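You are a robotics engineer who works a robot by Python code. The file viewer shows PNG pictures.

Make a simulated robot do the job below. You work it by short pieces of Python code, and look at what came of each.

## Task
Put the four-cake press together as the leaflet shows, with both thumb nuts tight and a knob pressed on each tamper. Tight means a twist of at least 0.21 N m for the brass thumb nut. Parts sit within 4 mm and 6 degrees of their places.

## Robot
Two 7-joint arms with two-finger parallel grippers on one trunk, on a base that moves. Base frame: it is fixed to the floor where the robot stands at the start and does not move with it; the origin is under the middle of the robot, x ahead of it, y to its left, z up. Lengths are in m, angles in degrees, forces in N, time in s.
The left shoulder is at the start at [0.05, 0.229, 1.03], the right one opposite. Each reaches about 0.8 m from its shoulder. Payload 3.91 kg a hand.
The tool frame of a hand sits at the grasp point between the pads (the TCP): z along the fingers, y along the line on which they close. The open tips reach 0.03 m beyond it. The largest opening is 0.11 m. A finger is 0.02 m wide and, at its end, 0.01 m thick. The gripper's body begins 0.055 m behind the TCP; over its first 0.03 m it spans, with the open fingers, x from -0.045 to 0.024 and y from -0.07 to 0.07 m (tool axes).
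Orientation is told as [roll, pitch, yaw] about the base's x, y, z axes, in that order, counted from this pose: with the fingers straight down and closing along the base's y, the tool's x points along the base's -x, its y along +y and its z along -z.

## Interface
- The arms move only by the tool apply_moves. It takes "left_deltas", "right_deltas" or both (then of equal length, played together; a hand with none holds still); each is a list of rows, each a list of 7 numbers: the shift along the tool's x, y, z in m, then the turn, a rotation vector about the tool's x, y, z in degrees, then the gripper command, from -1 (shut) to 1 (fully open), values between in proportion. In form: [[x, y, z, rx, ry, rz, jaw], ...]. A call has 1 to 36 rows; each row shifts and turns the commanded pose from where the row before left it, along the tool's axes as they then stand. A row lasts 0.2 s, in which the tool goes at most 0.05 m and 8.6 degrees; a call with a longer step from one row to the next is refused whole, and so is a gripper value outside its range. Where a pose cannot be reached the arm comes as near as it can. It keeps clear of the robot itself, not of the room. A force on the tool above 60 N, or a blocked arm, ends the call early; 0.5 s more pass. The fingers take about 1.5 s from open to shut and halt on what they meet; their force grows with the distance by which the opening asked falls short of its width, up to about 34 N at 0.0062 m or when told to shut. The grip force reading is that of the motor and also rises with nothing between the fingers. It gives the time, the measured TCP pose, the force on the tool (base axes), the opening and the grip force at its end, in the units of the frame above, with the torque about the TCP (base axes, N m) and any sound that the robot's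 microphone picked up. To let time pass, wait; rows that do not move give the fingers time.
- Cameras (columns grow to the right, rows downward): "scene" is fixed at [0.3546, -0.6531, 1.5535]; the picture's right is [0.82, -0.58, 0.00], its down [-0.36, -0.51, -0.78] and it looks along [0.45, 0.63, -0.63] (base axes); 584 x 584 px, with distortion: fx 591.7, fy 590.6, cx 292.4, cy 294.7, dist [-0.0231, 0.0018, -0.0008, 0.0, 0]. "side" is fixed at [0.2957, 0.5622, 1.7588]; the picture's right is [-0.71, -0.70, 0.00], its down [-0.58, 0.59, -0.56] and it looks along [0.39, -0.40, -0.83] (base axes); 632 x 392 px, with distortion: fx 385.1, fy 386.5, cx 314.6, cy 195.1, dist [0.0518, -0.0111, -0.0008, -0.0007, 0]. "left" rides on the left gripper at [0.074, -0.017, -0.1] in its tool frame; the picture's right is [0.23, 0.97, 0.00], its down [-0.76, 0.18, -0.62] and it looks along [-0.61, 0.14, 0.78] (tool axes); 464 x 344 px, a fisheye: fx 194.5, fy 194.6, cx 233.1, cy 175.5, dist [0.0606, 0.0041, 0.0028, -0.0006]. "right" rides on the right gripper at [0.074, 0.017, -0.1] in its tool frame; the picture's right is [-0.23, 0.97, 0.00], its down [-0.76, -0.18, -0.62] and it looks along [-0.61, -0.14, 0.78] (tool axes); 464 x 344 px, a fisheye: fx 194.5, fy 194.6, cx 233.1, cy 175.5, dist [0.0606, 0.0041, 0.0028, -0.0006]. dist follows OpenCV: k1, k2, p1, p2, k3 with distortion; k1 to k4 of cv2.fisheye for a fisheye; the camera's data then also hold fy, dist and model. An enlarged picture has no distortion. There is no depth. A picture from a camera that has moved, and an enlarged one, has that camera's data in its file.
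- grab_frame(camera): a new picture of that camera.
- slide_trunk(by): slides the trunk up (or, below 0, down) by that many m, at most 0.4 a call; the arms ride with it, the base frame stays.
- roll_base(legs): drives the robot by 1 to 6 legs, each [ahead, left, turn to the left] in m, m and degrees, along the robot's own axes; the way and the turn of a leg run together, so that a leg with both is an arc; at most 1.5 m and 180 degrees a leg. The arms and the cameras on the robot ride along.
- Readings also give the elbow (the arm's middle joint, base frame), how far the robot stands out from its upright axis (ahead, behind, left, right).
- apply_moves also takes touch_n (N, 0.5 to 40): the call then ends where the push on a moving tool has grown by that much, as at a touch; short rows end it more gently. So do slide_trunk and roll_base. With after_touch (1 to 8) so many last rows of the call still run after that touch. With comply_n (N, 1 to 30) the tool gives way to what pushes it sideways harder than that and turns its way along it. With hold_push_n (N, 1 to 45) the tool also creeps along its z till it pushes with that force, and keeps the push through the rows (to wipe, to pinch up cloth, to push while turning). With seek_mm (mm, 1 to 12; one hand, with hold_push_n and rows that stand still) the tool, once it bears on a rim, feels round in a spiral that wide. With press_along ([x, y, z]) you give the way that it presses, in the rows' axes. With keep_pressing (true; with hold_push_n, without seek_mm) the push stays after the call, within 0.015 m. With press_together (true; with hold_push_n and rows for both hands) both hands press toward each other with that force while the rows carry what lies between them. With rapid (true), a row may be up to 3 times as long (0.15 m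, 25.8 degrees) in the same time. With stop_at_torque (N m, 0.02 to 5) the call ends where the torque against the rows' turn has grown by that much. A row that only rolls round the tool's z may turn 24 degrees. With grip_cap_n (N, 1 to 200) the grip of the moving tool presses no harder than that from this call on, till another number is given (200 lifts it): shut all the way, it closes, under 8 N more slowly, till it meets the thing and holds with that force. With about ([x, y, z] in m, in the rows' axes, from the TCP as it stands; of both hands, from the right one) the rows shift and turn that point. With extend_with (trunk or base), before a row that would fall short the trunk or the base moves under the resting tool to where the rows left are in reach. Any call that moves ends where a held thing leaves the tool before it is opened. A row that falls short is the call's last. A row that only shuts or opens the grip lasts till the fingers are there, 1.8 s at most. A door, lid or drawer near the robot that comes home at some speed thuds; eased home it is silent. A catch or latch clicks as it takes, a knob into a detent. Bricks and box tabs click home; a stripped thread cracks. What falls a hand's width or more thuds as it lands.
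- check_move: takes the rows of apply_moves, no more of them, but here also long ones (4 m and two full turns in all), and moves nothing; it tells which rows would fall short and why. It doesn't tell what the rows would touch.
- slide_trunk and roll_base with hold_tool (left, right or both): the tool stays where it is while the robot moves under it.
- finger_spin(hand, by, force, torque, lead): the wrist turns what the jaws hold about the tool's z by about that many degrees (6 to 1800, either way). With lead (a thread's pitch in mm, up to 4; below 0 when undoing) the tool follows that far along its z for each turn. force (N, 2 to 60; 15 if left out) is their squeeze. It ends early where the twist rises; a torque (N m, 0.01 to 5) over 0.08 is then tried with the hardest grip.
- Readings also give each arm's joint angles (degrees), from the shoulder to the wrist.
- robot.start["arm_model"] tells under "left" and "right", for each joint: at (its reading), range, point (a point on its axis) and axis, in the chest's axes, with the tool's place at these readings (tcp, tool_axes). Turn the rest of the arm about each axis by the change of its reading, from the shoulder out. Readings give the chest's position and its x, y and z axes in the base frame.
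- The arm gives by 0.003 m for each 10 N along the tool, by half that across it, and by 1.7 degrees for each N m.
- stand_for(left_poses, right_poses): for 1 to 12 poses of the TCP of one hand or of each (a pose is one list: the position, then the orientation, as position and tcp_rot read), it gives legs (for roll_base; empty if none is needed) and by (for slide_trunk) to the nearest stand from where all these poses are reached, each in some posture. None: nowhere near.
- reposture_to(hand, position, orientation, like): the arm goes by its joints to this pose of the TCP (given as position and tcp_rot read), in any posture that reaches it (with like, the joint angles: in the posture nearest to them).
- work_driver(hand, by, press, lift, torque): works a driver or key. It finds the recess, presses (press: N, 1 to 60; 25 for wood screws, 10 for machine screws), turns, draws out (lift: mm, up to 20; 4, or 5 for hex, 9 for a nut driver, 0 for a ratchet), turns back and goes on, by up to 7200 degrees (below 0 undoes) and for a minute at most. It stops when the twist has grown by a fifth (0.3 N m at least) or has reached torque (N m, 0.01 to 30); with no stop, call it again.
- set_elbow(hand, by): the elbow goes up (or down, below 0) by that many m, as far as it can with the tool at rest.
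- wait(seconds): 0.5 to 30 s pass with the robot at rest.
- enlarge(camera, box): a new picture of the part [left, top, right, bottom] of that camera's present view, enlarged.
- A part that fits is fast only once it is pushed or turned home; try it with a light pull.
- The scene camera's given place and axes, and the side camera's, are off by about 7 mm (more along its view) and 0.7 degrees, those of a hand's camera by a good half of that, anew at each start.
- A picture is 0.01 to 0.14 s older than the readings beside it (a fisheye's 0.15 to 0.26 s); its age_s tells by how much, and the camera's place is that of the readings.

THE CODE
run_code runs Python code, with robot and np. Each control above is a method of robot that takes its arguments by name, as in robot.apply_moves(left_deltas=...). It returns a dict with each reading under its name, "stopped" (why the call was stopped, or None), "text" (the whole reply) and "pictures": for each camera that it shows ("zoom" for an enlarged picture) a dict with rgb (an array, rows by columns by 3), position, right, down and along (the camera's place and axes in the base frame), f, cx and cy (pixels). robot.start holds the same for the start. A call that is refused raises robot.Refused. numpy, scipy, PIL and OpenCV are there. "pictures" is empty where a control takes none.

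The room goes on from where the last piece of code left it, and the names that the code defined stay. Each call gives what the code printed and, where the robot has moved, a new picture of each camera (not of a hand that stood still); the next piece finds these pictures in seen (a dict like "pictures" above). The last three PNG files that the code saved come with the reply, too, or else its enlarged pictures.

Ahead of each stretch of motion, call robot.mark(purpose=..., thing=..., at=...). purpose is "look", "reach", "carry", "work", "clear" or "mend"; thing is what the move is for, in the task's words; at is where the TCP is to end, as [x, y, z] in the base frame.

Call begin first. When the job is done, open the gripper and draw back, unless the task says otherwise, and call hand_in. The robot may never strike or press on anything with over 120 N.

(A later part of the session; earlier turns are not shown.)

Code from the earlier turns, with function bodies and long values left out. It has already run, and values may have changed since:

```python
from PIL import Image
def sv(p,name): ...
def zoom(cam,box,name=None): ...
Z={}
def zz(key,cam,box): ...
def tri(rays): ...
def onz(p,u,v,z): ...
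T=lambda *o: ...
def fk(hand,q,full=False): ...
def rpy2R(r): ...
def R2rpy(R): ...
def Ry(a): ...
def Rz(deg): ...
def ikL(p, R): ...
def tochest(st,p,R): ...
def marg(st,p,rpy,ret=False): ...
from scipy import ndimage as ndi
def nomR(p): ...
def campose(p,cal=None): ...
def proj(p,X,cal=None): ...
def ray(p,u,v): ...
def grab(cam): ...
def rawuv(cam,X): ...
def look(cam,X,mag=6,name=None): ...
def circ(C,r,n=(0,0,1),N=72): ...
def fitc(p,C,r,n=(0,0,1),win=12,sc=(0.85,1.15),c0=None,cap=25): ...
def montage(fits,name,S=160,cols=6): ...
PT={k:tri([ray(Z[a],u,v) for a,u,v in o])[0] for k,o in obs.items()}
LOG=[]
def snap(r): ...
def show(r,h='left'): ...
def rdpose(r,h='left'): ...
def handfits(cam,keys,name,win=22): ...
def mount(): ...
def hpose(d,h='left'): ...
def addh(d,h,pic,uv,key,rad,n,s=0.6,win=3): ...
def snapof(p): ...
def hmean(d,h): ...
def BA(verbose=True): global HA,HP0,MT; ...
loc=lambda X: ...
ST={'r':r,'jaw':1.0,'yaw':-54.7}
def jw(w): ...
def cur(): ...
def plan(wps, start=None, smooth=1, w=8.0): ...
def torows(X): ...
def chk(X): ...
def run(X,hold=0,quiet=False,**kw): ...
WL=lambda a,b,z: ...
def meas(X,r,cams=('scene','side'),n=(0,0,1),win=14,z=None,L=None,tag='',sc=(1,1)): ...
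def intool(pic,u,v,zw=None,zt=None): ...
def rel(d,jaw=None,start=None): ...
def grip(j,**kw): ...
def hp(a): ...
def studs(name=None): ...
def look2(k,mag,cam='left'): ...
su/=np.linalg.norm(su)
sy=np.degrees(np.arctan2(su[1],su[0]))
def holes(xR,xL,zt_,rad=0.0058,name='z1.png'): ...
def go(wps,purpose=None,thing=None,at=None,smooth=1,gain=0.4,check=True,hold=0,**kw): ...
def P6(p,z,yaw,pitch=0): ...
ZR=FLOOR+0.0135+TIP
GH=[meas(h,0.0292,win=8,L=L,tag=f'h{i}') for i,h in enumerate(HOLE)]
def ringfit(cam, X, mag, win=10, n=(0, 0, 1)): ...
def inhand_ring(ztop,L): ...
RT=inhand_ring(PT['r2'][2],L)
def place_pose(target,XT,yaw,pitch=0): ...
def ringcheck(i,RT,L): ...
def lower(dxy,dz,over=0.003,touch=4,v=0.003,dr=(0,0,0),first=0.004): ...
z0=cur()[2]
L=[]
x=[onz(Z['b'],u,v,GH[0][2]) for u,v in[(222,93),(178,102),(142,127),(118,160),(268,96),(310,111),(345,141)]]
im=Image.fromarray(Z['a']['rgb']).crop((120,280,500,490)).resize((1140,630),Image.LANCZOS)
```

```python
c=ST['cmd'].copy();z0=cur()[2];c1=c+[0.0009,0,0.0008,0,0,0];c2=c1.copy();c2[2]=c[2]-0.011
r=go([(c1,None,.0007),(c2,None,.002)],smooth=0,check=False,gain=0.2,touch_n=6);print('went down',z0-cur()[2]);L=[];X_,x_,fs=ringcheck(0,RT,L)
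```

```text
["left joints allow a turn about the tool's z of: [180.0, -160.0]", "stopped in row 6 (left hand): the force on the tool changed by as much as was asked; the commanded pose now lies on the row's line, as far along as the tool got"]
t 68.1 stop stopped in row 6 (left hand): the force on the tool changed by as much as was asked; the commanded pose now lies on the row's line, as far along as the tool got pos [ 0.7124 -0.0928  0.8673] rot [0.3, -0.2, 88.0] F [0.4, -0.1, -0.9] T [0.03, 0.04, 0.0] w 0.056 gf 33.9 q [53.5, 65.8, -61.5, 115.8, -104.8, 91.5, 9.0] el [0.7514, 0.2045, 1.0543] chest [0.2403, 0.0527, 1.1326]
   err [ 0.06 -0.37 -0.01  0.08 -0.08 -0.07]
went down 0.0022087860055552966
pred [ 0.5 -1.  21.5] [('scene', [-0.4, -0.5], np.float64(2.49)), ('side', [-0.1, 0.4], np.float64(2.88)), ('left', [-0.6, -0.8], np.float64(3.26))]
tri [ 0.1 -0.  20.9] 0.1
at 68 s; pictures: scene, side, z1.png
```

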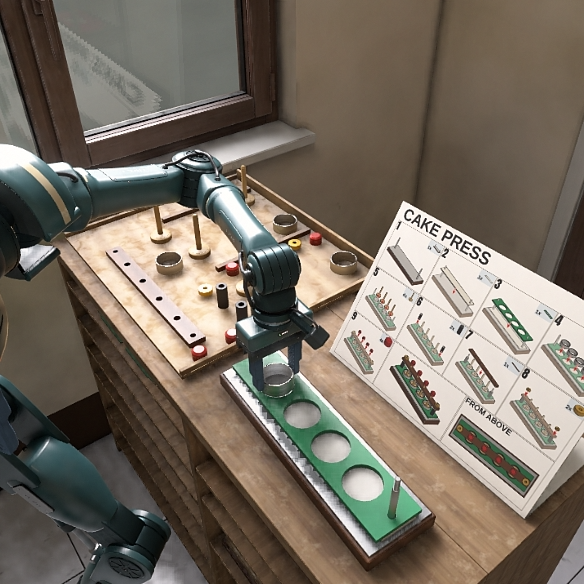

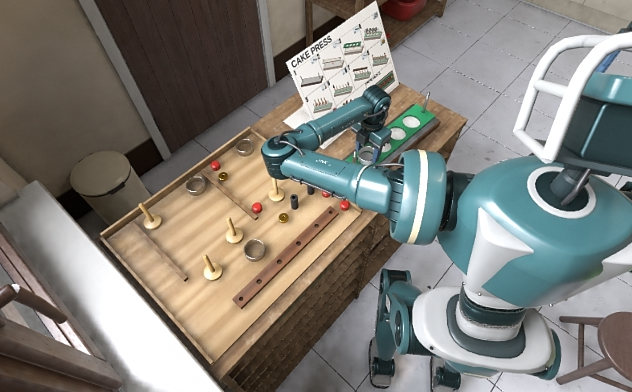

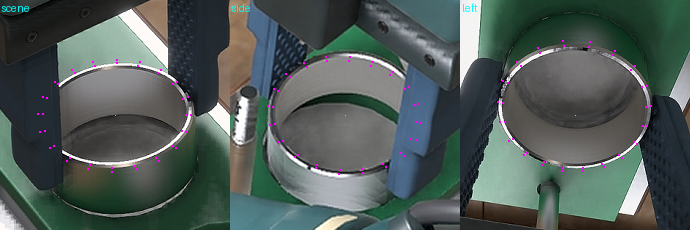

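```python
Z['a']=look('scene',GH[0]+[0,0,0.01],10,'z1.png');Z['b']=look('left',GH[0]+[0,0,0.008],4,'z2.png');Z['c']=look('side',GH[0]+[0,0,0.01],10,'z3.png')
for i in(2,3):
    f=fitc(look('scene',GH[i]),GH[i],0.0292,win=6,sc=(1,1));print(i,np.round((onz(f['p'],*f['uv'],GH[i][2])-GH[i])*1000,1))
from scipy.optimize import minimize
def ring3d(pics,X0,n0=(0,0),rs=(0.0274,0.0263)):
    Gs=[]
    for p in pics:
        img=p['rgb'].astype(float);g=np.sqrt(sum(ndi.gaussian_gradient_magnitude(img[...,k],1.2)**2 for k in range(3))/3);Gs.append(np.sqrt(np.minimum(g,25)))
    def cost(x):
        n=np.array([x[3]/50,x[4]/50,1]);P=np.vstack([circ(X0+x[:3]/1000,r_,n,90) for r_ in rs]);s=0
        for p,G in zip(pics,Gs):
            e=proj(p,P);s-=ndi.map_coordinates(G,[e[:,1],e[:,0]],order=1).mean()
        return s
    rng=np.random.default_rng(0);best=None
    for i in range(25):
        x0=np.r_[rng.normal(0,0.8,3),np.array(n0)+rng.normal(0,3,2)]*(i>0);s=minimize(cost,x0,method='Nelder-Mead',options=dict(initial_simplex=x0+np.vstack([np.zeros(5),np.eye(5)*0.6]),xatol=0.02,fatol=1e-3))
        if best is None or s.fun<best.fun: best=s
    x=best.x;return X0+x[:3]/1000,np.array([x[3]/50,x[4]/50,1]),best.fun
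xc,n,q=ring3d([Z['a'],Z['c']],GH[0]+[0,0,0.021]);print(np.round((xc-GH[0])*1000,1),n,np.degrees(np.arctan(n[:2])),q)
```

```text
2 [ 0.  -1.3 -0. ]
3 [-0.  -1.2  0. ]
[ 0.7  0.1 21.4] [0.0077 0.0972 1.    ] [0.44   5.5545] -6.896298495936131
at 68 s; pictures: z1.png, z2.png, z3.png
```

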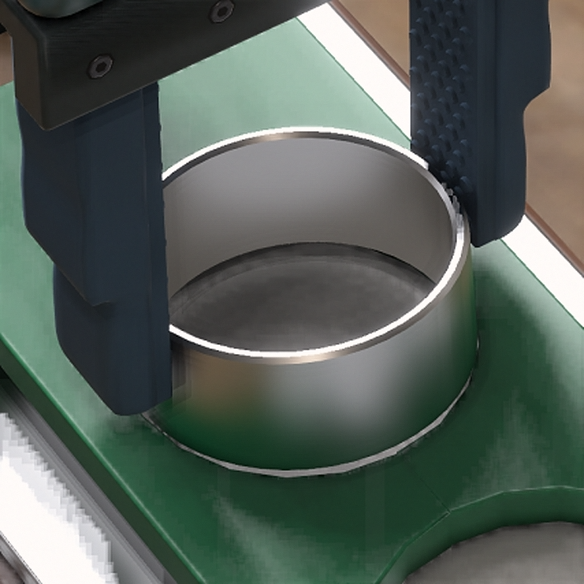

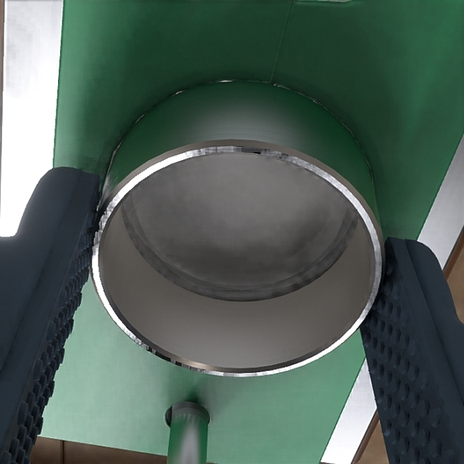

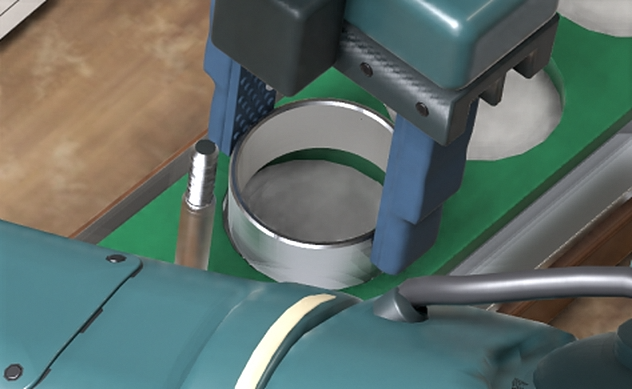

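```python
def pivot(c,pt,dpitch):
    R1=rpy2R(c[3:]);c2=c.copy();c2[4]+=dpitch;R2=rpy2R(c2[3:]);c2[:3]=pt+R2@R1.T@(c[:3]-pt);return c2
c=ST['cmd'].copy();z0=cur()[2];c1=c+[-0.0002,0.0016,0,0,0,0];c2=pivot(c1,c1[:3]-[0,0,0.041],-5.5);c3=c2-[0,0,0.009,0,0,0]
robot.mark(purpose='mend',thing='ring',at=c3[:3].tolist())
X=np.vstack([plan([(c1,None,.0008)],start=c,smooth=0),plan([(c2,None,.0015),(c3,None,.002)],start=c1,smooth=0,w=2)[1:]])
r=run(X,touch_n=6);print('went down',z0-cur()[2]);ST['cmd']=c2.copy();ST['cmd'][2]=cur()[2]
def ringstate(i,z=0.017):
    Z['a']=look('scene',GH[i]+[0,0,0.01],10,'z1.png');Z['b']=look('left',GH[i]+[0,0,0.008],4,'z2.png');Z['c']=look('side',GH[i]+[0,0,0.01],10)
    xc,n,q=ring3d([Z['a'],Z['c']],GH[i]+[0,0,z]);print('ring top',np.round((xc-GH[i])*1000,1),'lean',np.round(np.degrees(np.arctan(n[:2])),1),round(q,2));return xc,n
ringstate(0)
```

```text
t 70.6 stop None pos [ 0.7124 -0.0959  0.8607] rot [0.0, -5.7, 88.0] F [0.1, 0.0, 4.9] T [0.15, -0.09, 0.01] w 0.056 gf 34.2 q [55.0, 61.7, -63.2, 112.3, -105.4, 97.3, 9.5] el [0.749, 0.183, 1.0475] chest [0.2398, 0.0528, 1.1328]
   err [ 0.47 -0.03  2.83 -0.16 -0.11 -0.01]
    ["left joints allow a turn about the tool's z of: [180.0, -160.0]"]
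went down 0.006344632272359707
ring top [ 0.7 -0.  15.2] lean [-0.1  0. ] -6.83
at 71 s; pictures: scene, left, side, z1.png, z2.png
```

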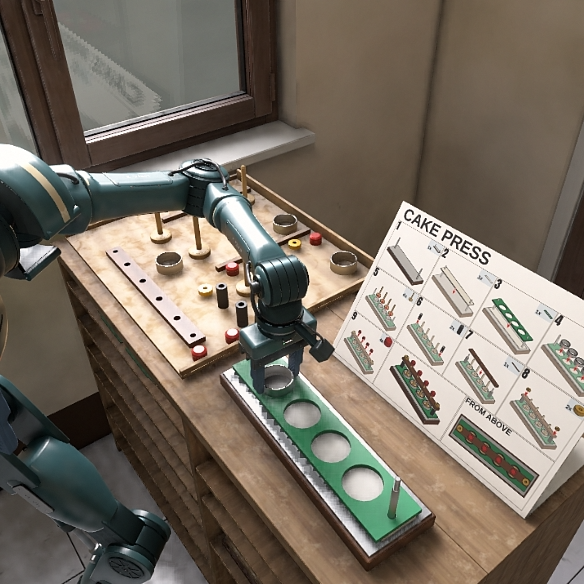

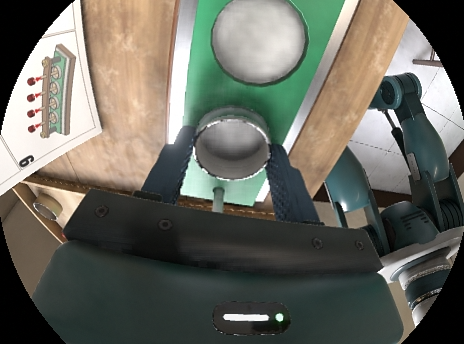

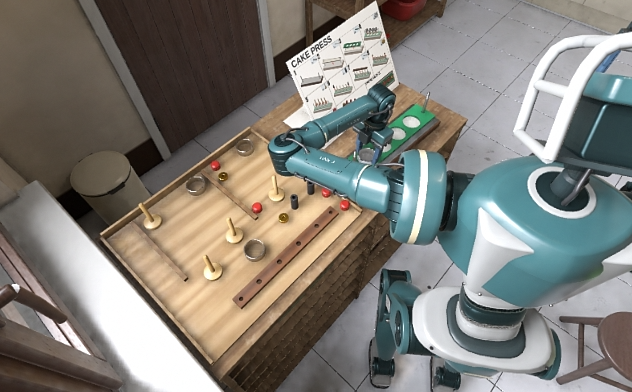

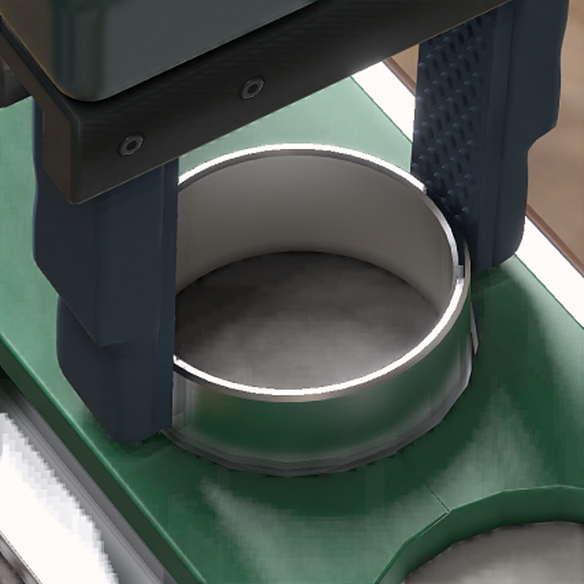

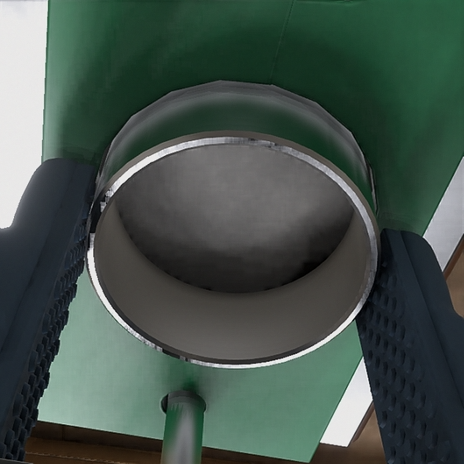

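```python
ST['cmd']=X[-1][:6].copy()
robot.mark(purpose='clear',thing='ring',at=[0.712,-0.096,0.95]);r=grip(jw(0.068))
g=PT['r3'];c=ST['cmd']
r=go([(P6(c,0.90,c[5],-4),None,.03),(P6(c,0.96,c[5]),None,.04),([0.77,0.08,0.975,0,0,110],None,.045),([0.75,0.31,0.97,0,0,138],None,.045),(P6(g,0.93,140),None,.04),(P6(g,0.86,140),None,.035),(P6(g,ZR,140),None,.014)],'reach','ring')
L=[];GH[1:]=[meas(h,0.0292,win=8,L=L,tag=f'h{i}') for i,h in enumerate(GH) if i>0]
```

```text
t 72.0 stop None pos [ 0.7125 -0.0959  0.8608] rot [0.1, -5.6, 88.0] F [0.3, -0.5, -1.1] T [0.03, 0.01, 0.0] w 0.0683 gf 0.0 q [55.0, 61.8, -63.1, 112.4, -105.3, 97.2, 9.5] el [0.749, 0.183, 1.0475] chest [0.2402, 0.0527, 1.1327]
    ["left joints allow a turn about the tool's z of: [160.0, -310.0]"]
t 76.5 stop None pos [0.7338 0.3492 0.8319] rot [-0.1, 0.2, 139.9] F [-0.4, 0.3, -0.3] T [0.01, 0.0, 0.0] w 0.0683 gf 0.0 q [57.1, 135.7, -109.1, 114.7, -82.5, 42.3, -13.8] el [0.5426, 0.4238, 1.241] chest [0.2402, 0.0527, 1.1326]
   err [-0.98 -0.09  0.   -0.07  0.18 -0.12]
h1 [ 0.7095 -0.167   0.8285] miss [0. 0.]
h2 [ 0.7071 -0.2408  0.8285] miss [0.1 0.1]
h3 [ 0.7047 -0.3147  0.8284] miss [0.1 0.1]
at 77 s; pictures: scene, left, side, 512_zoom.png, 513_zoom.png, 514_zoom.png
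```

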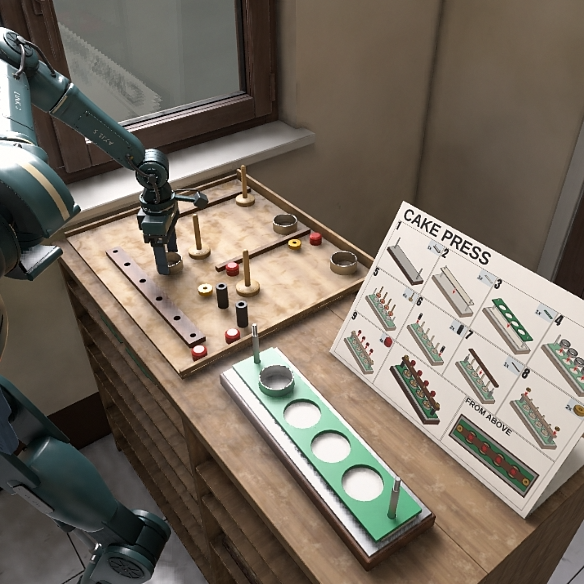

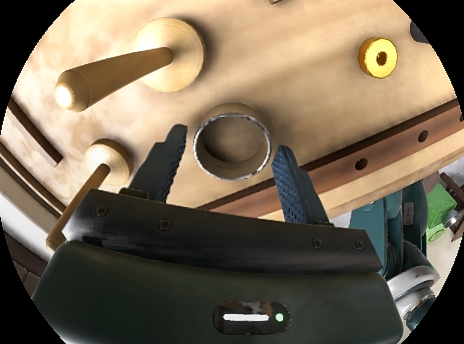

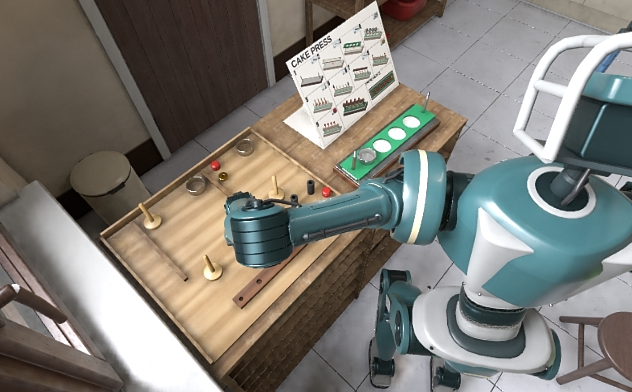

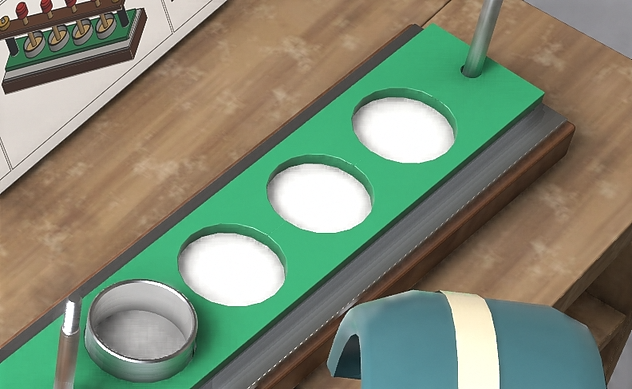

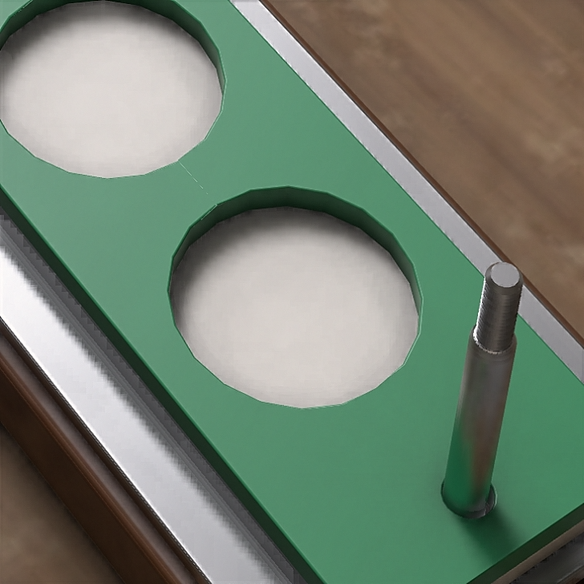

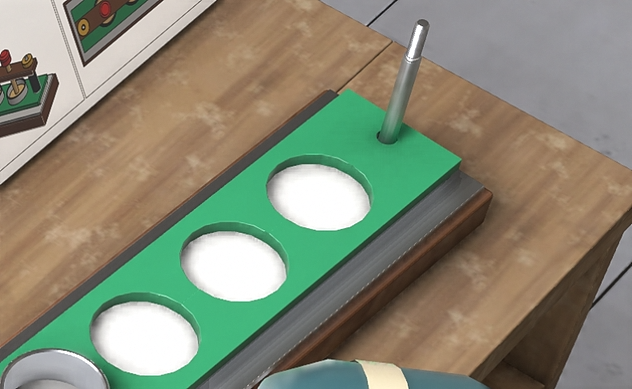

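```python
r=grip(-1);L=[];RT=inhand_ring(PT['r3'][2],L)
RB=RT*[1,0,1]+[0,0,0.0234];c=ST['cmd'];tg=place_pose(GH[1]-0.0012*su+[0,0,0.007],RB,sy,6)
r=go([(P6(c,0.87,c[5]),None,.02),(P6(c,0.955,c[5]),None,.04),([0.78,0.10,0.975,0,0,112],None,.045),([0.725,-0.12,0.975,0,3,91],None,.04),(P6(tg,0.94,sy,6),None,.035),(tg,None,.02)],'carry','ring',at=tg[:3]-[0,0,0.015])
def ringhover(i,RT,Rrel=np.eye(3)):
    p,R=hmean(LOG[-1],'left');X=p+R@RT;n=-(R@Rrel)[:,2]
    pics=[look('scene',X,10,'z1.png'),look('side',X,10,'z2.png')]
    xc,n2,q=ring3d(pics,X,n0=n[:2]/n[2]*50);n2/=np.linalg.norm(n2);b=xc-0.0234*n2
    print('top-pred',np.round((xc-X)*1000,1),'lean',np.round(np.degrees(np.arcsin(n2[:2])),1),'bottom',np.round((b-GH[i])*1000,1),round(q,2));return b,n2
b_,n_=ringhover(1,RT)
```

```text
t 77.6 stop None pos [0.7337 0.3493 0.8317] rot [-0.2, 0.2, 139.9] F [0.4, 0.6, -0.2] T [0.03, 0.01, 0.02] w 0.0553 gf 33.8 q [57.0, 135.8, -109.1, 114.8, -82.6, 42.1, -13.7] el [0.5408, 0.4218, 1.2421] chest [0.2402, 0.0527, 1.1326]
ring in tool [ 0.0009 -0.0006  0.018 ]
22 NOT RUN: left hand would fall short: row 5 (row 5: joint 2 at its end (1 is at the shoulder); short by 0.024 m and 2.0 degrees; another posture of the arm reaches the last pose; with extend_with the robot looks for a place from which the rows are in reach)
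Traceback (most recent call last):
  File "code60", line 3, in <module>
    r=go([(P6(c,0.87,c[5]),None,.02),(P6(c,0.955,c[5]),None,.04),([0.78,0.10,0.975,0,0,112],None,.045),([0.725,-0.12,0.975,0,3,91],None,.04),(P6(tg,0.94,sy,6),None,.035),(tg,None,.02)],'carry','ring',at=tg[:3]-[0,0,0.015])
  File "code49", line 6, in go
    if 'every row' not in t or len(rows)>36: print(len(rows),'NOT RUN:',t);raise RuntimeError('reach')
                                                                           ^^^^^^^^^^^^^^^^^^^^^^^^^^^
RuntimeError: reach
at 78 s; pictures: scene, left, side, 521_zoom.png
```

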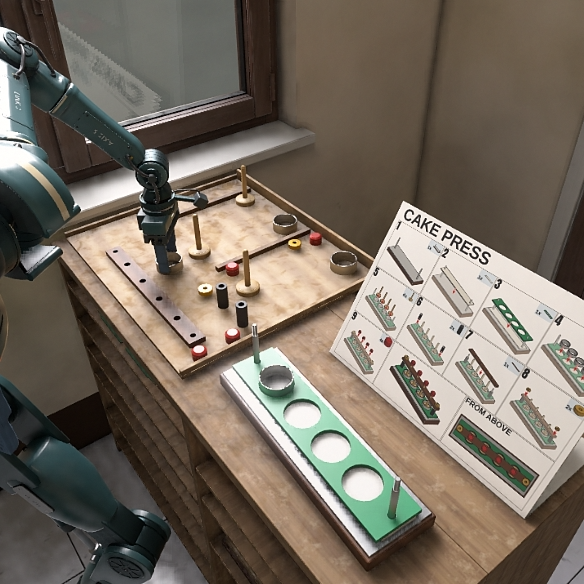

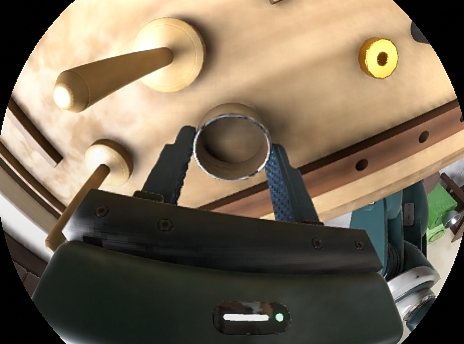

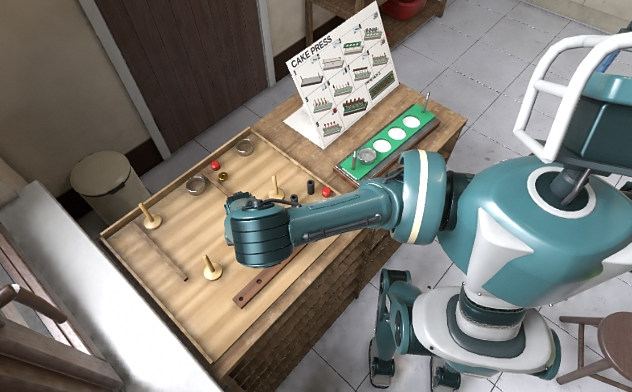

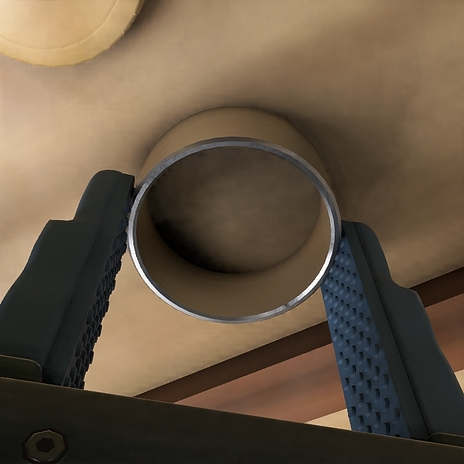

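```python
r=go([(P6(c,0.865,c[5]),None,.02),([0.738,0.315,0.92,0,0,136],None,.035),([0.755,0.23,0.965,0,0,126],None,.045),([0.775,0.08,0.975,0,0,110],None,.045),([0.725,-0.12,0.975,0,3,91],None,.04),(P6(tg,0.94,sy,6),None,.035),(tg,None,.02)],'carry','ring',at=tg[:3]-[0,0,0.015])
def ringhover(i,RT,Rrel=np.eye(3)):
    p,R=hmean(LOG[-1],'left');X=p+R@RT;n=-(R@Rrel)[:,2]
    pics=[look('scene',X,10,'z1.png'),look('side',X,10,'z2.png')]
    xc,n2,q=ring3d(pics,X,n0=n[:2]/n[2]*50);n2/=np.linalg.norm(n2);b=xc-0.0234*n2
    print('top-pred',np.round((xc-X)*1000,1),'lean',np.round(np.degrees(np.arcsin(n2[:2])),1),'bottom',np.round((b-GH[i])*1000,1),round(q,2));return b,n2
b_,n_=ringhover(1,RT)
```

```text
["left joints allow a turn about the tool's z of: [180.0, -170.0]"]
t 82.2 stop None pos [ 0.7116 -0.1625  0.8773] rot [0.2, 6.3, 88.5] F [0.0, 0.4, -1.4] T [-0.02, -0.01, 0.01] w 0.0553 gf 34.1 q [54.1, 55.2, -56.7, 108.2, -108.7, 92.2, 9.0] el [0.752, 0.153, 1.0292] chest [0.2393, 0.0537, 1.1304]
   err [1.81 0.37 0.63 0.23 0.24 0.31]
top-pred [ 0.1  0.1 -0.5] lean [0.4 5.4] bottom [ 2.4 -0.6  7.1] -6.63
at 82 s; pictures: scene, left, side, z1.png, z2.png
```

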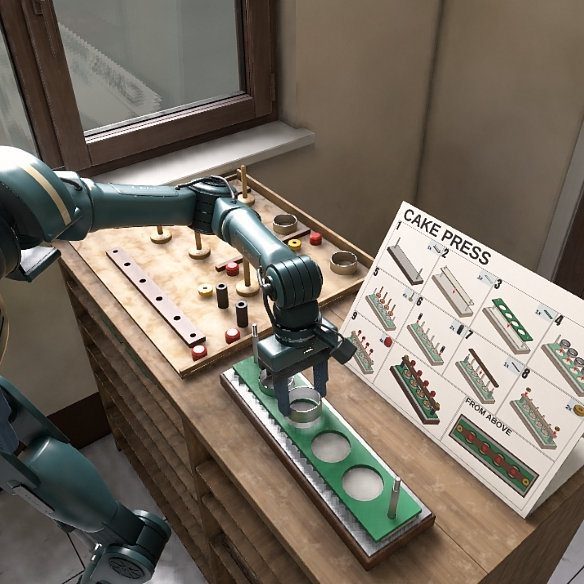

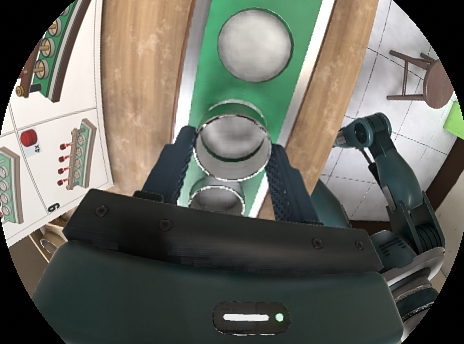

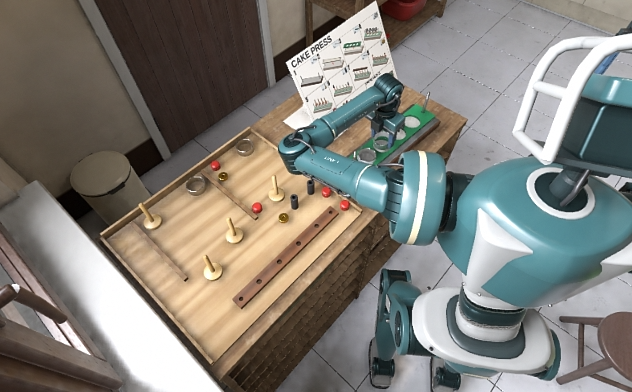

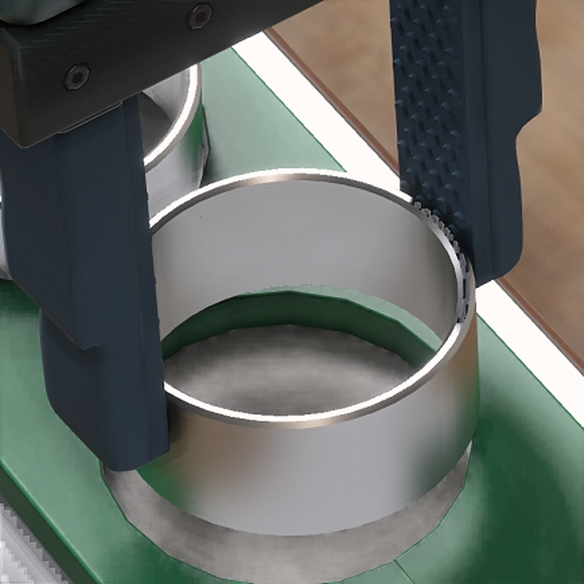

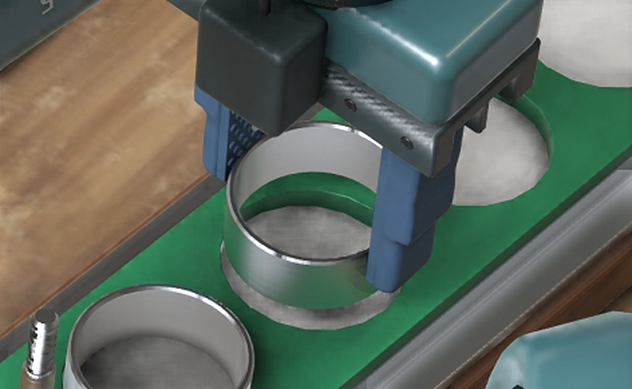

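```python
def dip(i,b,n,touch=7,depth=8):
    c=ST['cmd'].copy();m=cur();lean=np.degrees(np.arcsin(n[:2]@su[:2]));bc=b-m[:3]+c[:3];sx=np.array([su[1],-su[0],0]);W=[]
    for (y,z,l) in [(-1.3,3.3,1),(-1.3,0.8,1),(1.0,0.0,1),(1.0,-2.2,0.45),(0.4,-4,0),(0.2,-depth-2.2,0)]:
        q=pivot(c,bc,-lean*(1-l));q[:3]+=GH[i]+su*y/1000+[0,0,z/1000]+sx*0.0001-b;W.append(q)
    X=np.vstack([plan([(w,None,.0025 if k in(0,5) else .0015)],start=a,smooth=0,w=2)[(k>0):] for k,(a,w) in enumerate(zip([c]+W[:-1],W))])
    r=run(X,touch_n=touch)
    if r['stopped']:
        s=np.linspace(0,len(X)-1,40*len(X));D=np.array([np.interp(s,np.arange(len(X)),X[:,j]) for j in range(6)]).T;mm=cur()-(m-c);ST['cmd']=D[np.argmin(np.linalg.norm((D-mm)[:,[2,4]]*[1000,1],axis=1))]
    else: ST['cmd']=X[-1][:6].copy()
    print(len(X)-1,'rows; went down',m[2]-cur()[2]);return r
r=dip(1,b_,n_);ringstate(1,0.0155)
```

```text
t 85.2 stop None pos [ 0.7077 -0.1679  0.8624] rot [-0.1, 0.7, 88.5] F [0.2, -0.5, 3.0] T [0.07, 0.03, 0.01] w 0.0554 gf 33.6 q [55.3, 51.2, -59.4, 104.3, -110.0, 96.4, 9.3] el [0.7479, 0.1325, 1.0211] chest [0.2391, 0.0538, 1.1305]
   err [ 0.11 -1.36  2.07 -0.19  0.06  0.2 ]
    ["left joints allow a turn about the tool's z of: [180.0, -170.0]"]
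13 rows; went down 0.015319133881958935
ring top [-0.2  0.2 15.2] lean [-0.3 -0.1] -6.91
at 85 s; pictures: scene, left, side, z1.png, z2.png
```

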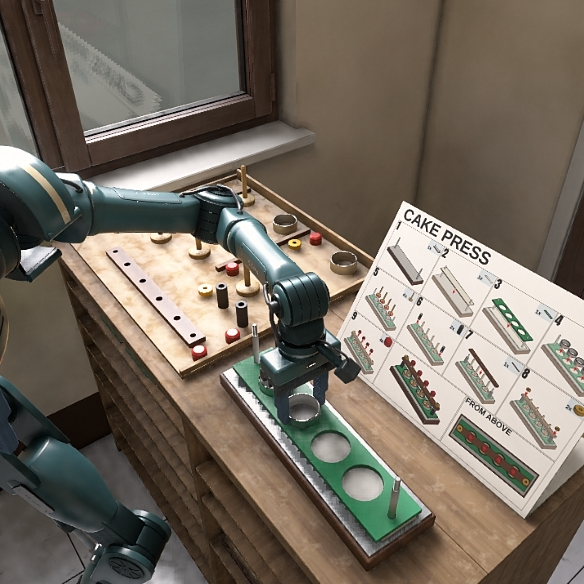

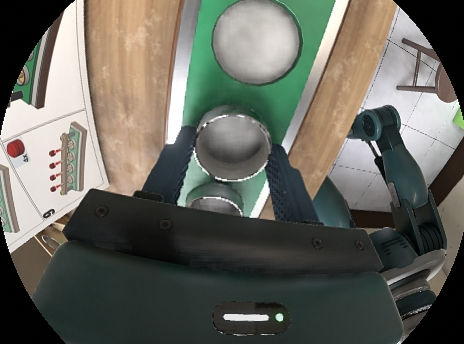

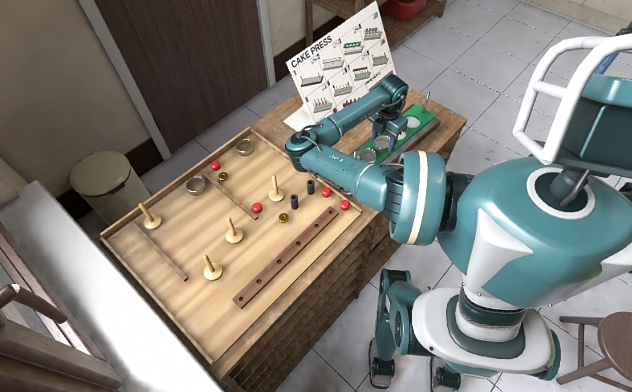

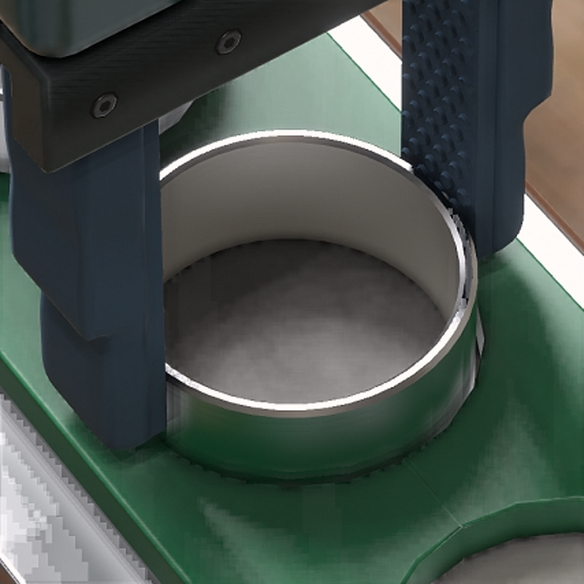

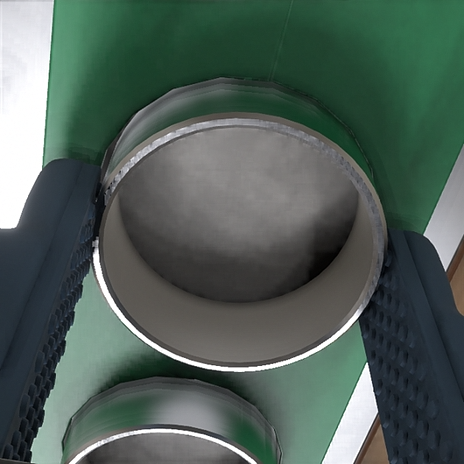

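```python
robot.mark(purpose='clear',thing='ring',at=[0.708,-0.168,0.95]);r=grip(jw(0.068))
g=PT['r4'];c=ST['cmd']
r=go([(P6(c,0.955,c[5]),None,.04),([0.77,-0.04,0.975,0,0,105],None,.045),([0.89,0.11,0.97,0,0,140],None,.045),([1.01,0.132,0.925,0,0,174],None,.045),(P6(g,0.865,178),None,.035),(P6(g,ZR,178),None,.014)],'reach','ring')
L=[];GH[2:]=[meas(h,0.0292,win=8,L=L,tag=f'h{i}') for i,h in enumerate(GH) if i>1];montage(L,'z1.png')
```

```text
t 85.8 stop None pos [ 0.7079 -0.1657  0.8609] rot [-0.1, 0.7, 88.5] F [-0.2, -0.7, 0.5] T [-0.02, -0.02, 0.02] w 0.0681 gf 0.1 q [55.2, 51.2, -59.5, 104.2, -110.1, 96.3, 9.3] el [0.7459, 0.1333, 1.0217] chest [0.2392, 0.0538, 1.1304]
    ["left joints allow a turn about the tool's z of: [190.0, -150.0]"]
t 90.1 stop None pos [1.0368 0.131  0.8326] rot [0.2, 0.1, 177.8] F [-0.1, 0.5, 0.2] T [0.01, -0.02, -0.01] w 0.0681 gf 0.1 q [55.4, 68.7, -56.1, 37.1, -98.0, 81.0, 18.0] el [0.7508, 0.2136, 1.0725] chest [0.2401, 0.0527, 1.1346]
   err [ 0.21  1.43  0.92  0.18  0.1  -0.2 ]
h2 [ 0.707  -0.2409  0.8284] miss [0.1 0.1]
h3 [ 0.7046 -0.3148  0.8285] miss [0.1 0.1]
at 90 s; pictures: scene, left, side, z1.png
```

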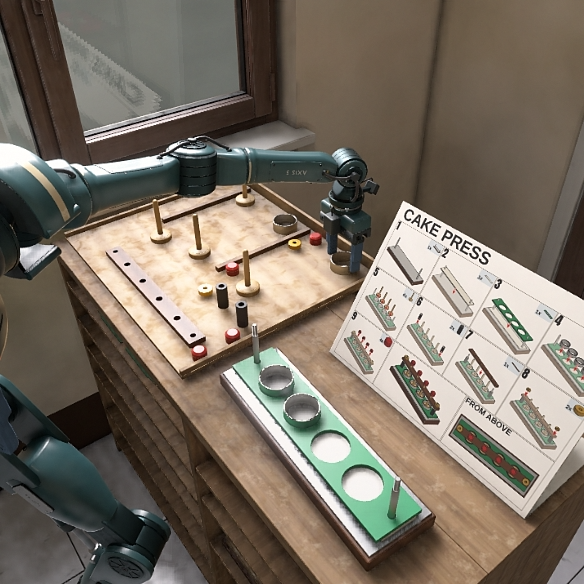

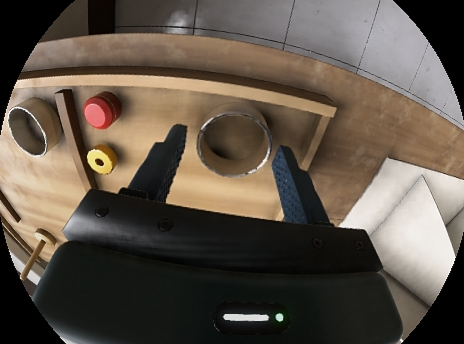

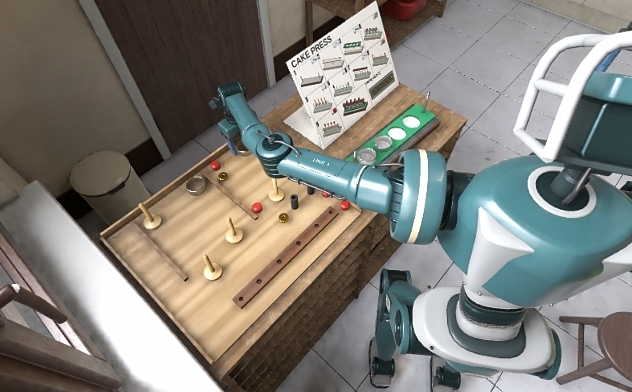

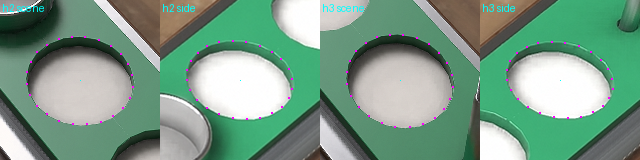

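```python
r=grip(-1);L=[];RT=inhand_ring(PT['r4'][2],L)
RB=RT*[1,0,1]+[0,0,0.0234];c=ST['cmd'];tg=place_pose(GH[2]-0.0012*su+[0,0,0.007],RB,sy,6)
r=go([(P6(c,0.865,c[5]),None,.02),([1.01,0.132,0.925,0,0,174],None,.04),([0.89,0.11,0.97,0,0,140],None,.045),([0.77,-0.04,0.975,0,0,105],None,.045),([0.715,-0.19,0.96,0,4,90],None,.045),(P6(tg,0.925,sy,6),None,.035),(tg,None,.02)],'carry','ring',at=tg[:3]-[0,0,0.015])
b_,n_=ringhover(2,RT)
```

```text
t 91.4 stop None pos [1.0371 0.1309 0.8331] rot [0.1, 0.0, 177.9] F [-0.2, -0.4, 0.4] T [-0.03, 0.0, 0.01] w 0.0553 gf 33.8 q [55.7, 68.4, -56.1, 36.6, -98.3, 81.3, 17.8] el [0.7519, 0.2136, 1.0699] chest [0.24, 0.0527, 1.1346]
ring in tool [-0.0001 -0.0006  0.0189]
    ["left joints allow a turn about the tool's z of: [180.0, -180.0]"]
t 96.1 stop None pos [ 0.7074 -0.2395  0.8778] rot [0.2, 5.9, 88.3] F [-0.4, -0.6, -0.7] T [0.0, 0.04, 0.04] w 0.0553 gf 33.9 q [62.9, 42.2, -63.8, 93.2, -110.2, 92.2, 8.2] el [0.7437, 0.0775, 1.0317] chest [0.24, 0.0528, 1.134]
   err [ 0.58 -1.27  0.32  0.11 -0.18  0.17]
top-pred [ 0.2  0.6 -0.9] lean [-0.3  4.9] bottom [ 1.5 -1.4  6.4] -6.64
at 96 s; pictures: scene, left, side, z1.png, z2.png
```

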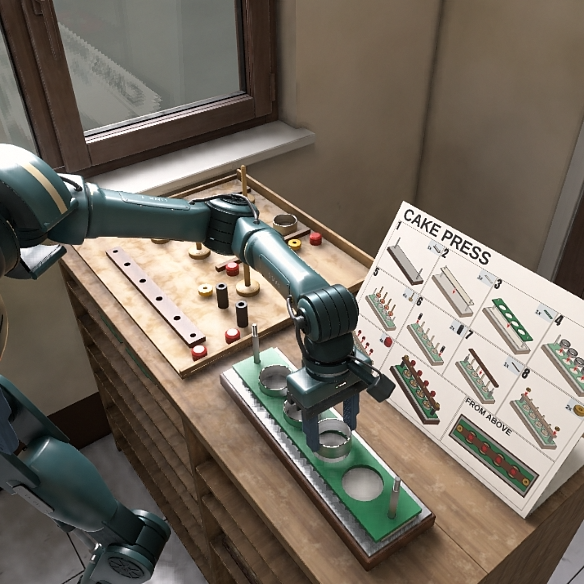

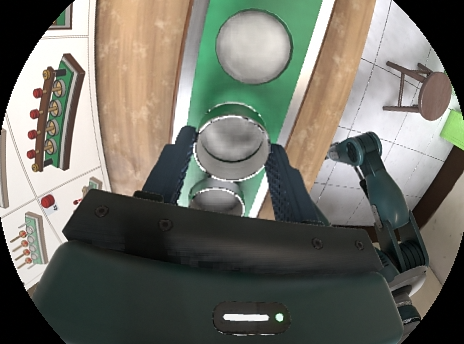

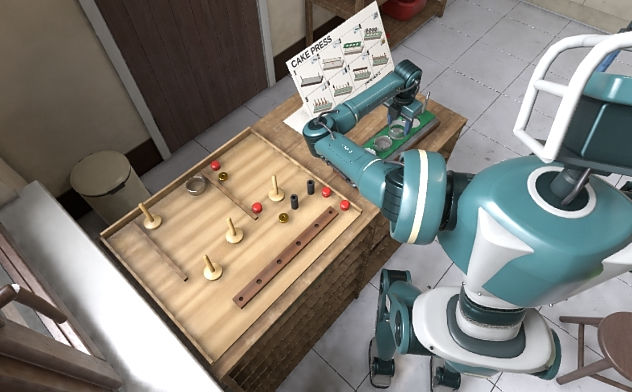

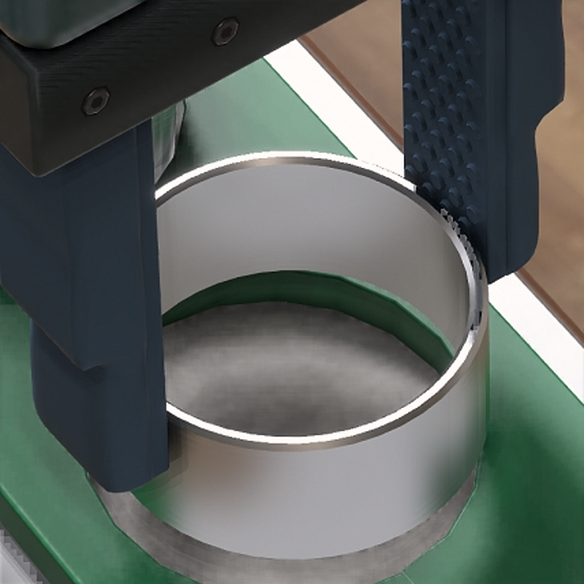

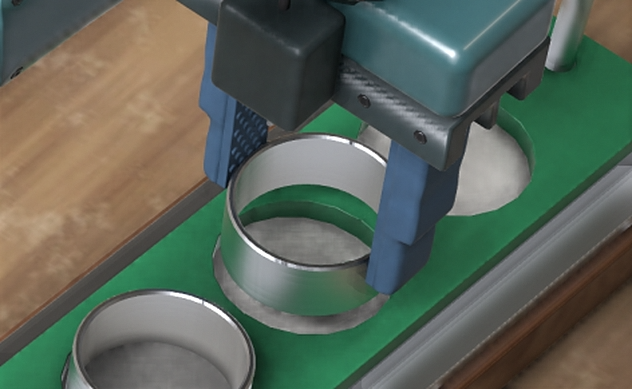

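```python
r=dip(2,b_,n_);ringstate(2,0.0155)
```

```text
t 98.9 stop None pos [ 0.7065 -0.2418  0.8638] rot [0.0, 1.3, 88.4] F [0.9, 0.0, 4.0] T [0.12, 0.03, -0.01] w 0.0553 gf 33.8 q [63.5, 39.3, -65.8, 89.0, -110.7, 94.6, 7.6] el [0.7373, 0.0603, 1.026] chest [0.2397, 0.053, 1.1341]
   err [ 1.04 -0.92  2.9  -0.06  0.24  0.2 ]
    ["left joints allow a turn about the tool's z of: [180.0, -180.0]"]
13 rows; went down 0.013793695475902812
ring top [ 0.9  0.7 15.6] lean [-0.5  0.3] -6.73
at 99 s; pictures: scene, left, side, z1.png, z2.png
```

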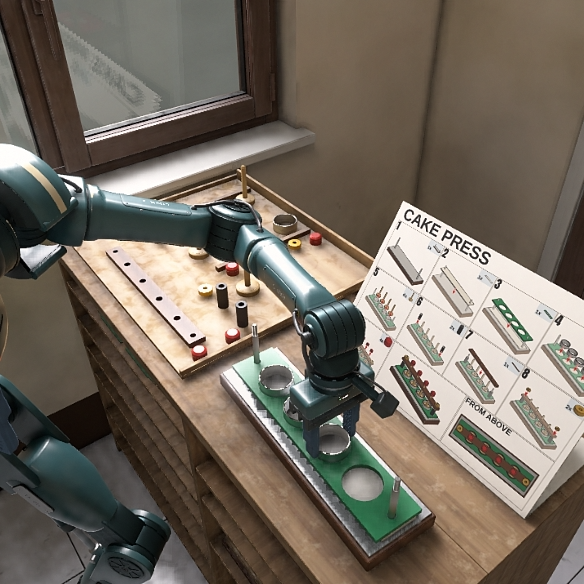

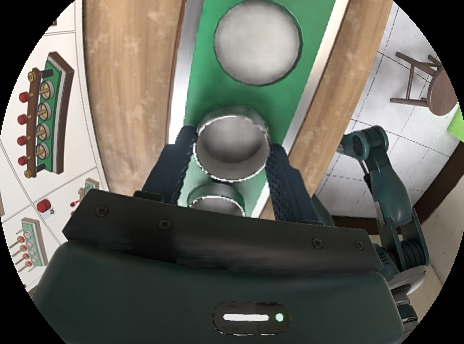

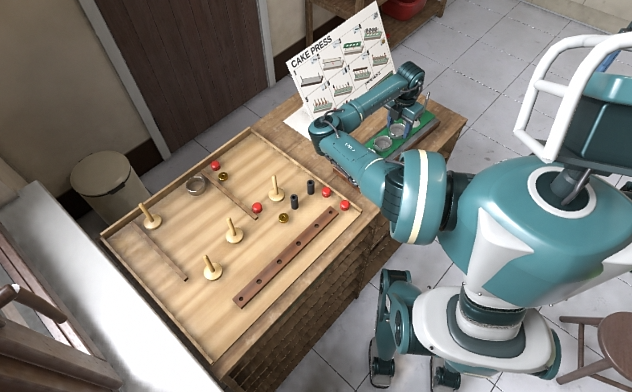

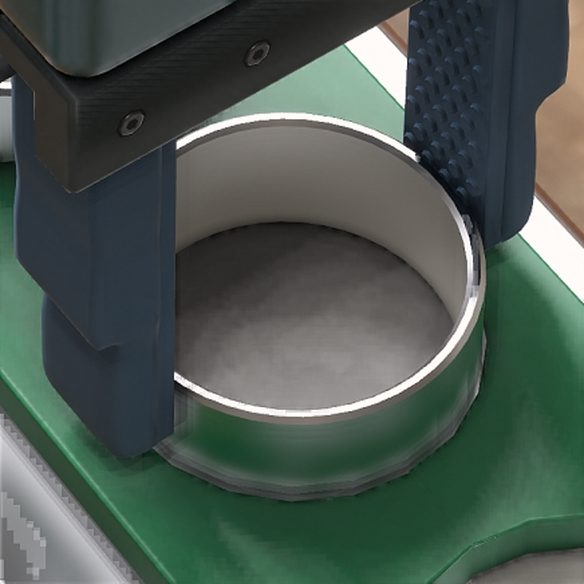

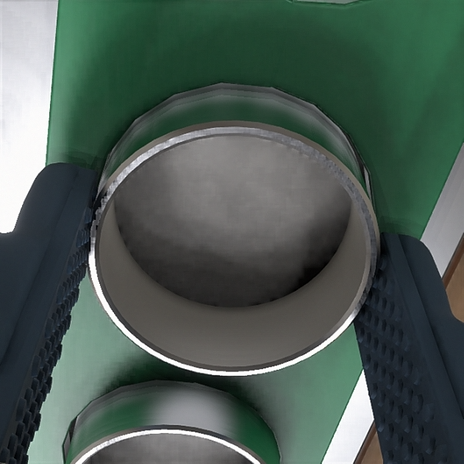

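```python
robot.mark(purpose='clear',thing='ring',at=[0.707,-0.241,0.95]);r=grip(jw(0.066))
g=PT['r1'];c=ST['cmd'];gp_=place_pose(g,np.array([0,0,0.0185]),212,10);print(gp_)
r=go([(P6(c,0.955,c[5]),None,.04),([0.77,-0.06,0.975,0,0,108],None,.045),([0.89,0.16,0.975,0,4,155],None,.045),([0.995,0.305,0.925,0,10,205],None,.045),(gp_+[-0.002,-0.001,0.035,0,0,0],None,.035),(gp_,None,.012)],'reach','ring')
L=[];GH[3]=meas(GH[3],0.0292,win=8,L=L,tag='h3');montage(L,'z1.png')
```

```text
t 99.9 stop None pos [ 0.7065 -0.2417  0.8638] rot [0.0, 1.4, 88.4] F [0.1, 0.9, 0.4] T [-0.01, 0.02, 0.04] w 0.0661 gf 0.0 q [63.5, 39.3, -65.8, 89.2, -110.7, 94.6, 7.7] el [0.7373, 0.0603, 1.026] chest [0.24, 0.0528, 1.1339]
[  1.0211   0.329    0.8325   0.      10.     212.    ]
    ["left joints allow a turn about the tool's z of: [210.0, -130.0]"]
t 105.3 stop None pos [1.0209 0.3276 0.8334] rot [-0.1, 10.2, -148.0] F [0.1, -0.4, 0.0] T [-0.01, 0.01, -0.04] w 0.0661 gf 0.0 q [49.6, 92.1, -83.7, 47.4, -71.6, 58.8, 40.1] el [0.713, 0.316, 1.1267] chest [0.2401, 0.0528, 1.1341]
   err [ 0.82 -0.54  0.71 -0.08  0.14 -0.04]
h3 [ 0.7046 -0.3147  0.8285] miss [0.1 0.1]
at 105 s; pictures: scene, left, side, z1.png
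```

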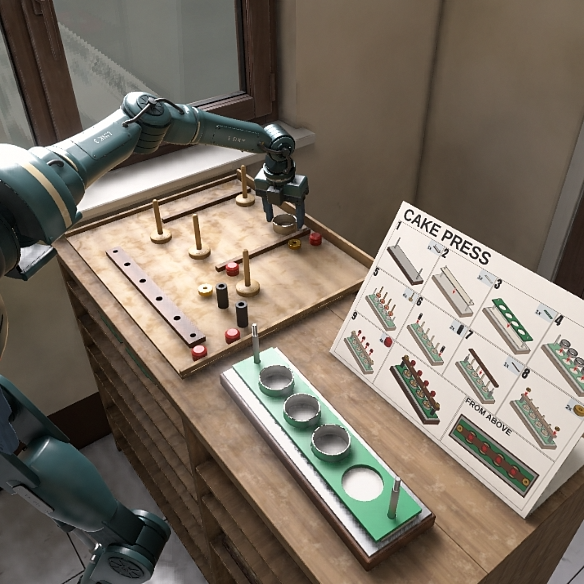

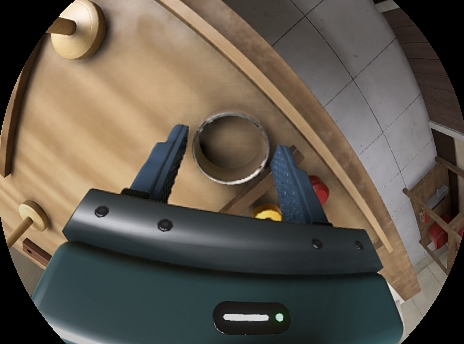

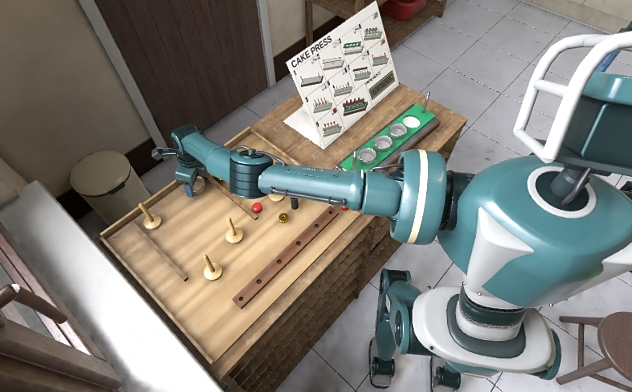

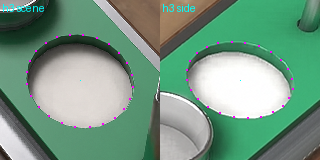

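```python
r=grip(-1);L=[];RT=inhand_ring(PT['r1'][2],L);montage(L,'z3.png',S=250)
p,R=hmean(LOG[-1],'left');Rrel=R.T@rpy2R([0,0,cur()[5]])
RB=RT*[1,0,1]+Rrel[:,2]*0.0234;c=ST['cmd'];tg=place_pose(GH[3]-0.0012*su+[0,0,0.007],RB,sy,16)
r=go([(c+[0,0,0.03,0,0,0],None,.02),([0.995,0.305,0.925,0,10,205],None,.04),([0.89,0.16,0.975,0,10,155],None,.045),([0.77,-0.06,0.975,0,12,108],None,.045),([0.712,-0.25,0.96,0,15,90],None,.045),(P6(tg,0.925,sy,16),None,.035),(tg,None,.02)],'carry','ring',at=tg[:3]-[0,0,0.015])
b_,n_=ringhover(3,RT,Rrel)
```

```text
t 106.4 stop None pos [1.0214 0.3272 0.8335] rot [-0.2, 10.2, -148.0] F [-0.9, -0.2, -0.1] T [0.02, 0.0, 0.04] w 0.0555 gf 34.0 q [49.6, 92.0, -83.5, 47.2, -71.8, 58.9, 40.2] el [0.7132, 0.3163, 1.1327] chest [0.24, 0.0528, 1.1341]
ring in tool [-0.001  -0.0005  0.019 ]
    ["left joints allow a turn about the tool's z of: [180.0, -190.0]"]
t 112.1 stop None pos [ 0.7058 -0.3104  0.8773] rot [0.1, 16.0, 88.1] F [-0.2, -0.4, -1.4] T [0.02, -0.03, -0.01] w 0.0555 gf 34.3 q [65.8, 35.7, -66.6, 84.1, -112.0, 80.3, 6.3] el [0.7296, 0.0414, 1.0346] chest [0.2401, 0.0527, 1.1345]
   err [ 0.45 -0.46  0.11  0.05  0.02 -0.06]
top-pred [ 1.  -0.2  0.1] lean [0.8 5. ] bottom [ 1.7 -1.6  7.2] -5.94
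at 112 s; pictures: scene, left, side, z3.png, z1.png, z2.png
```

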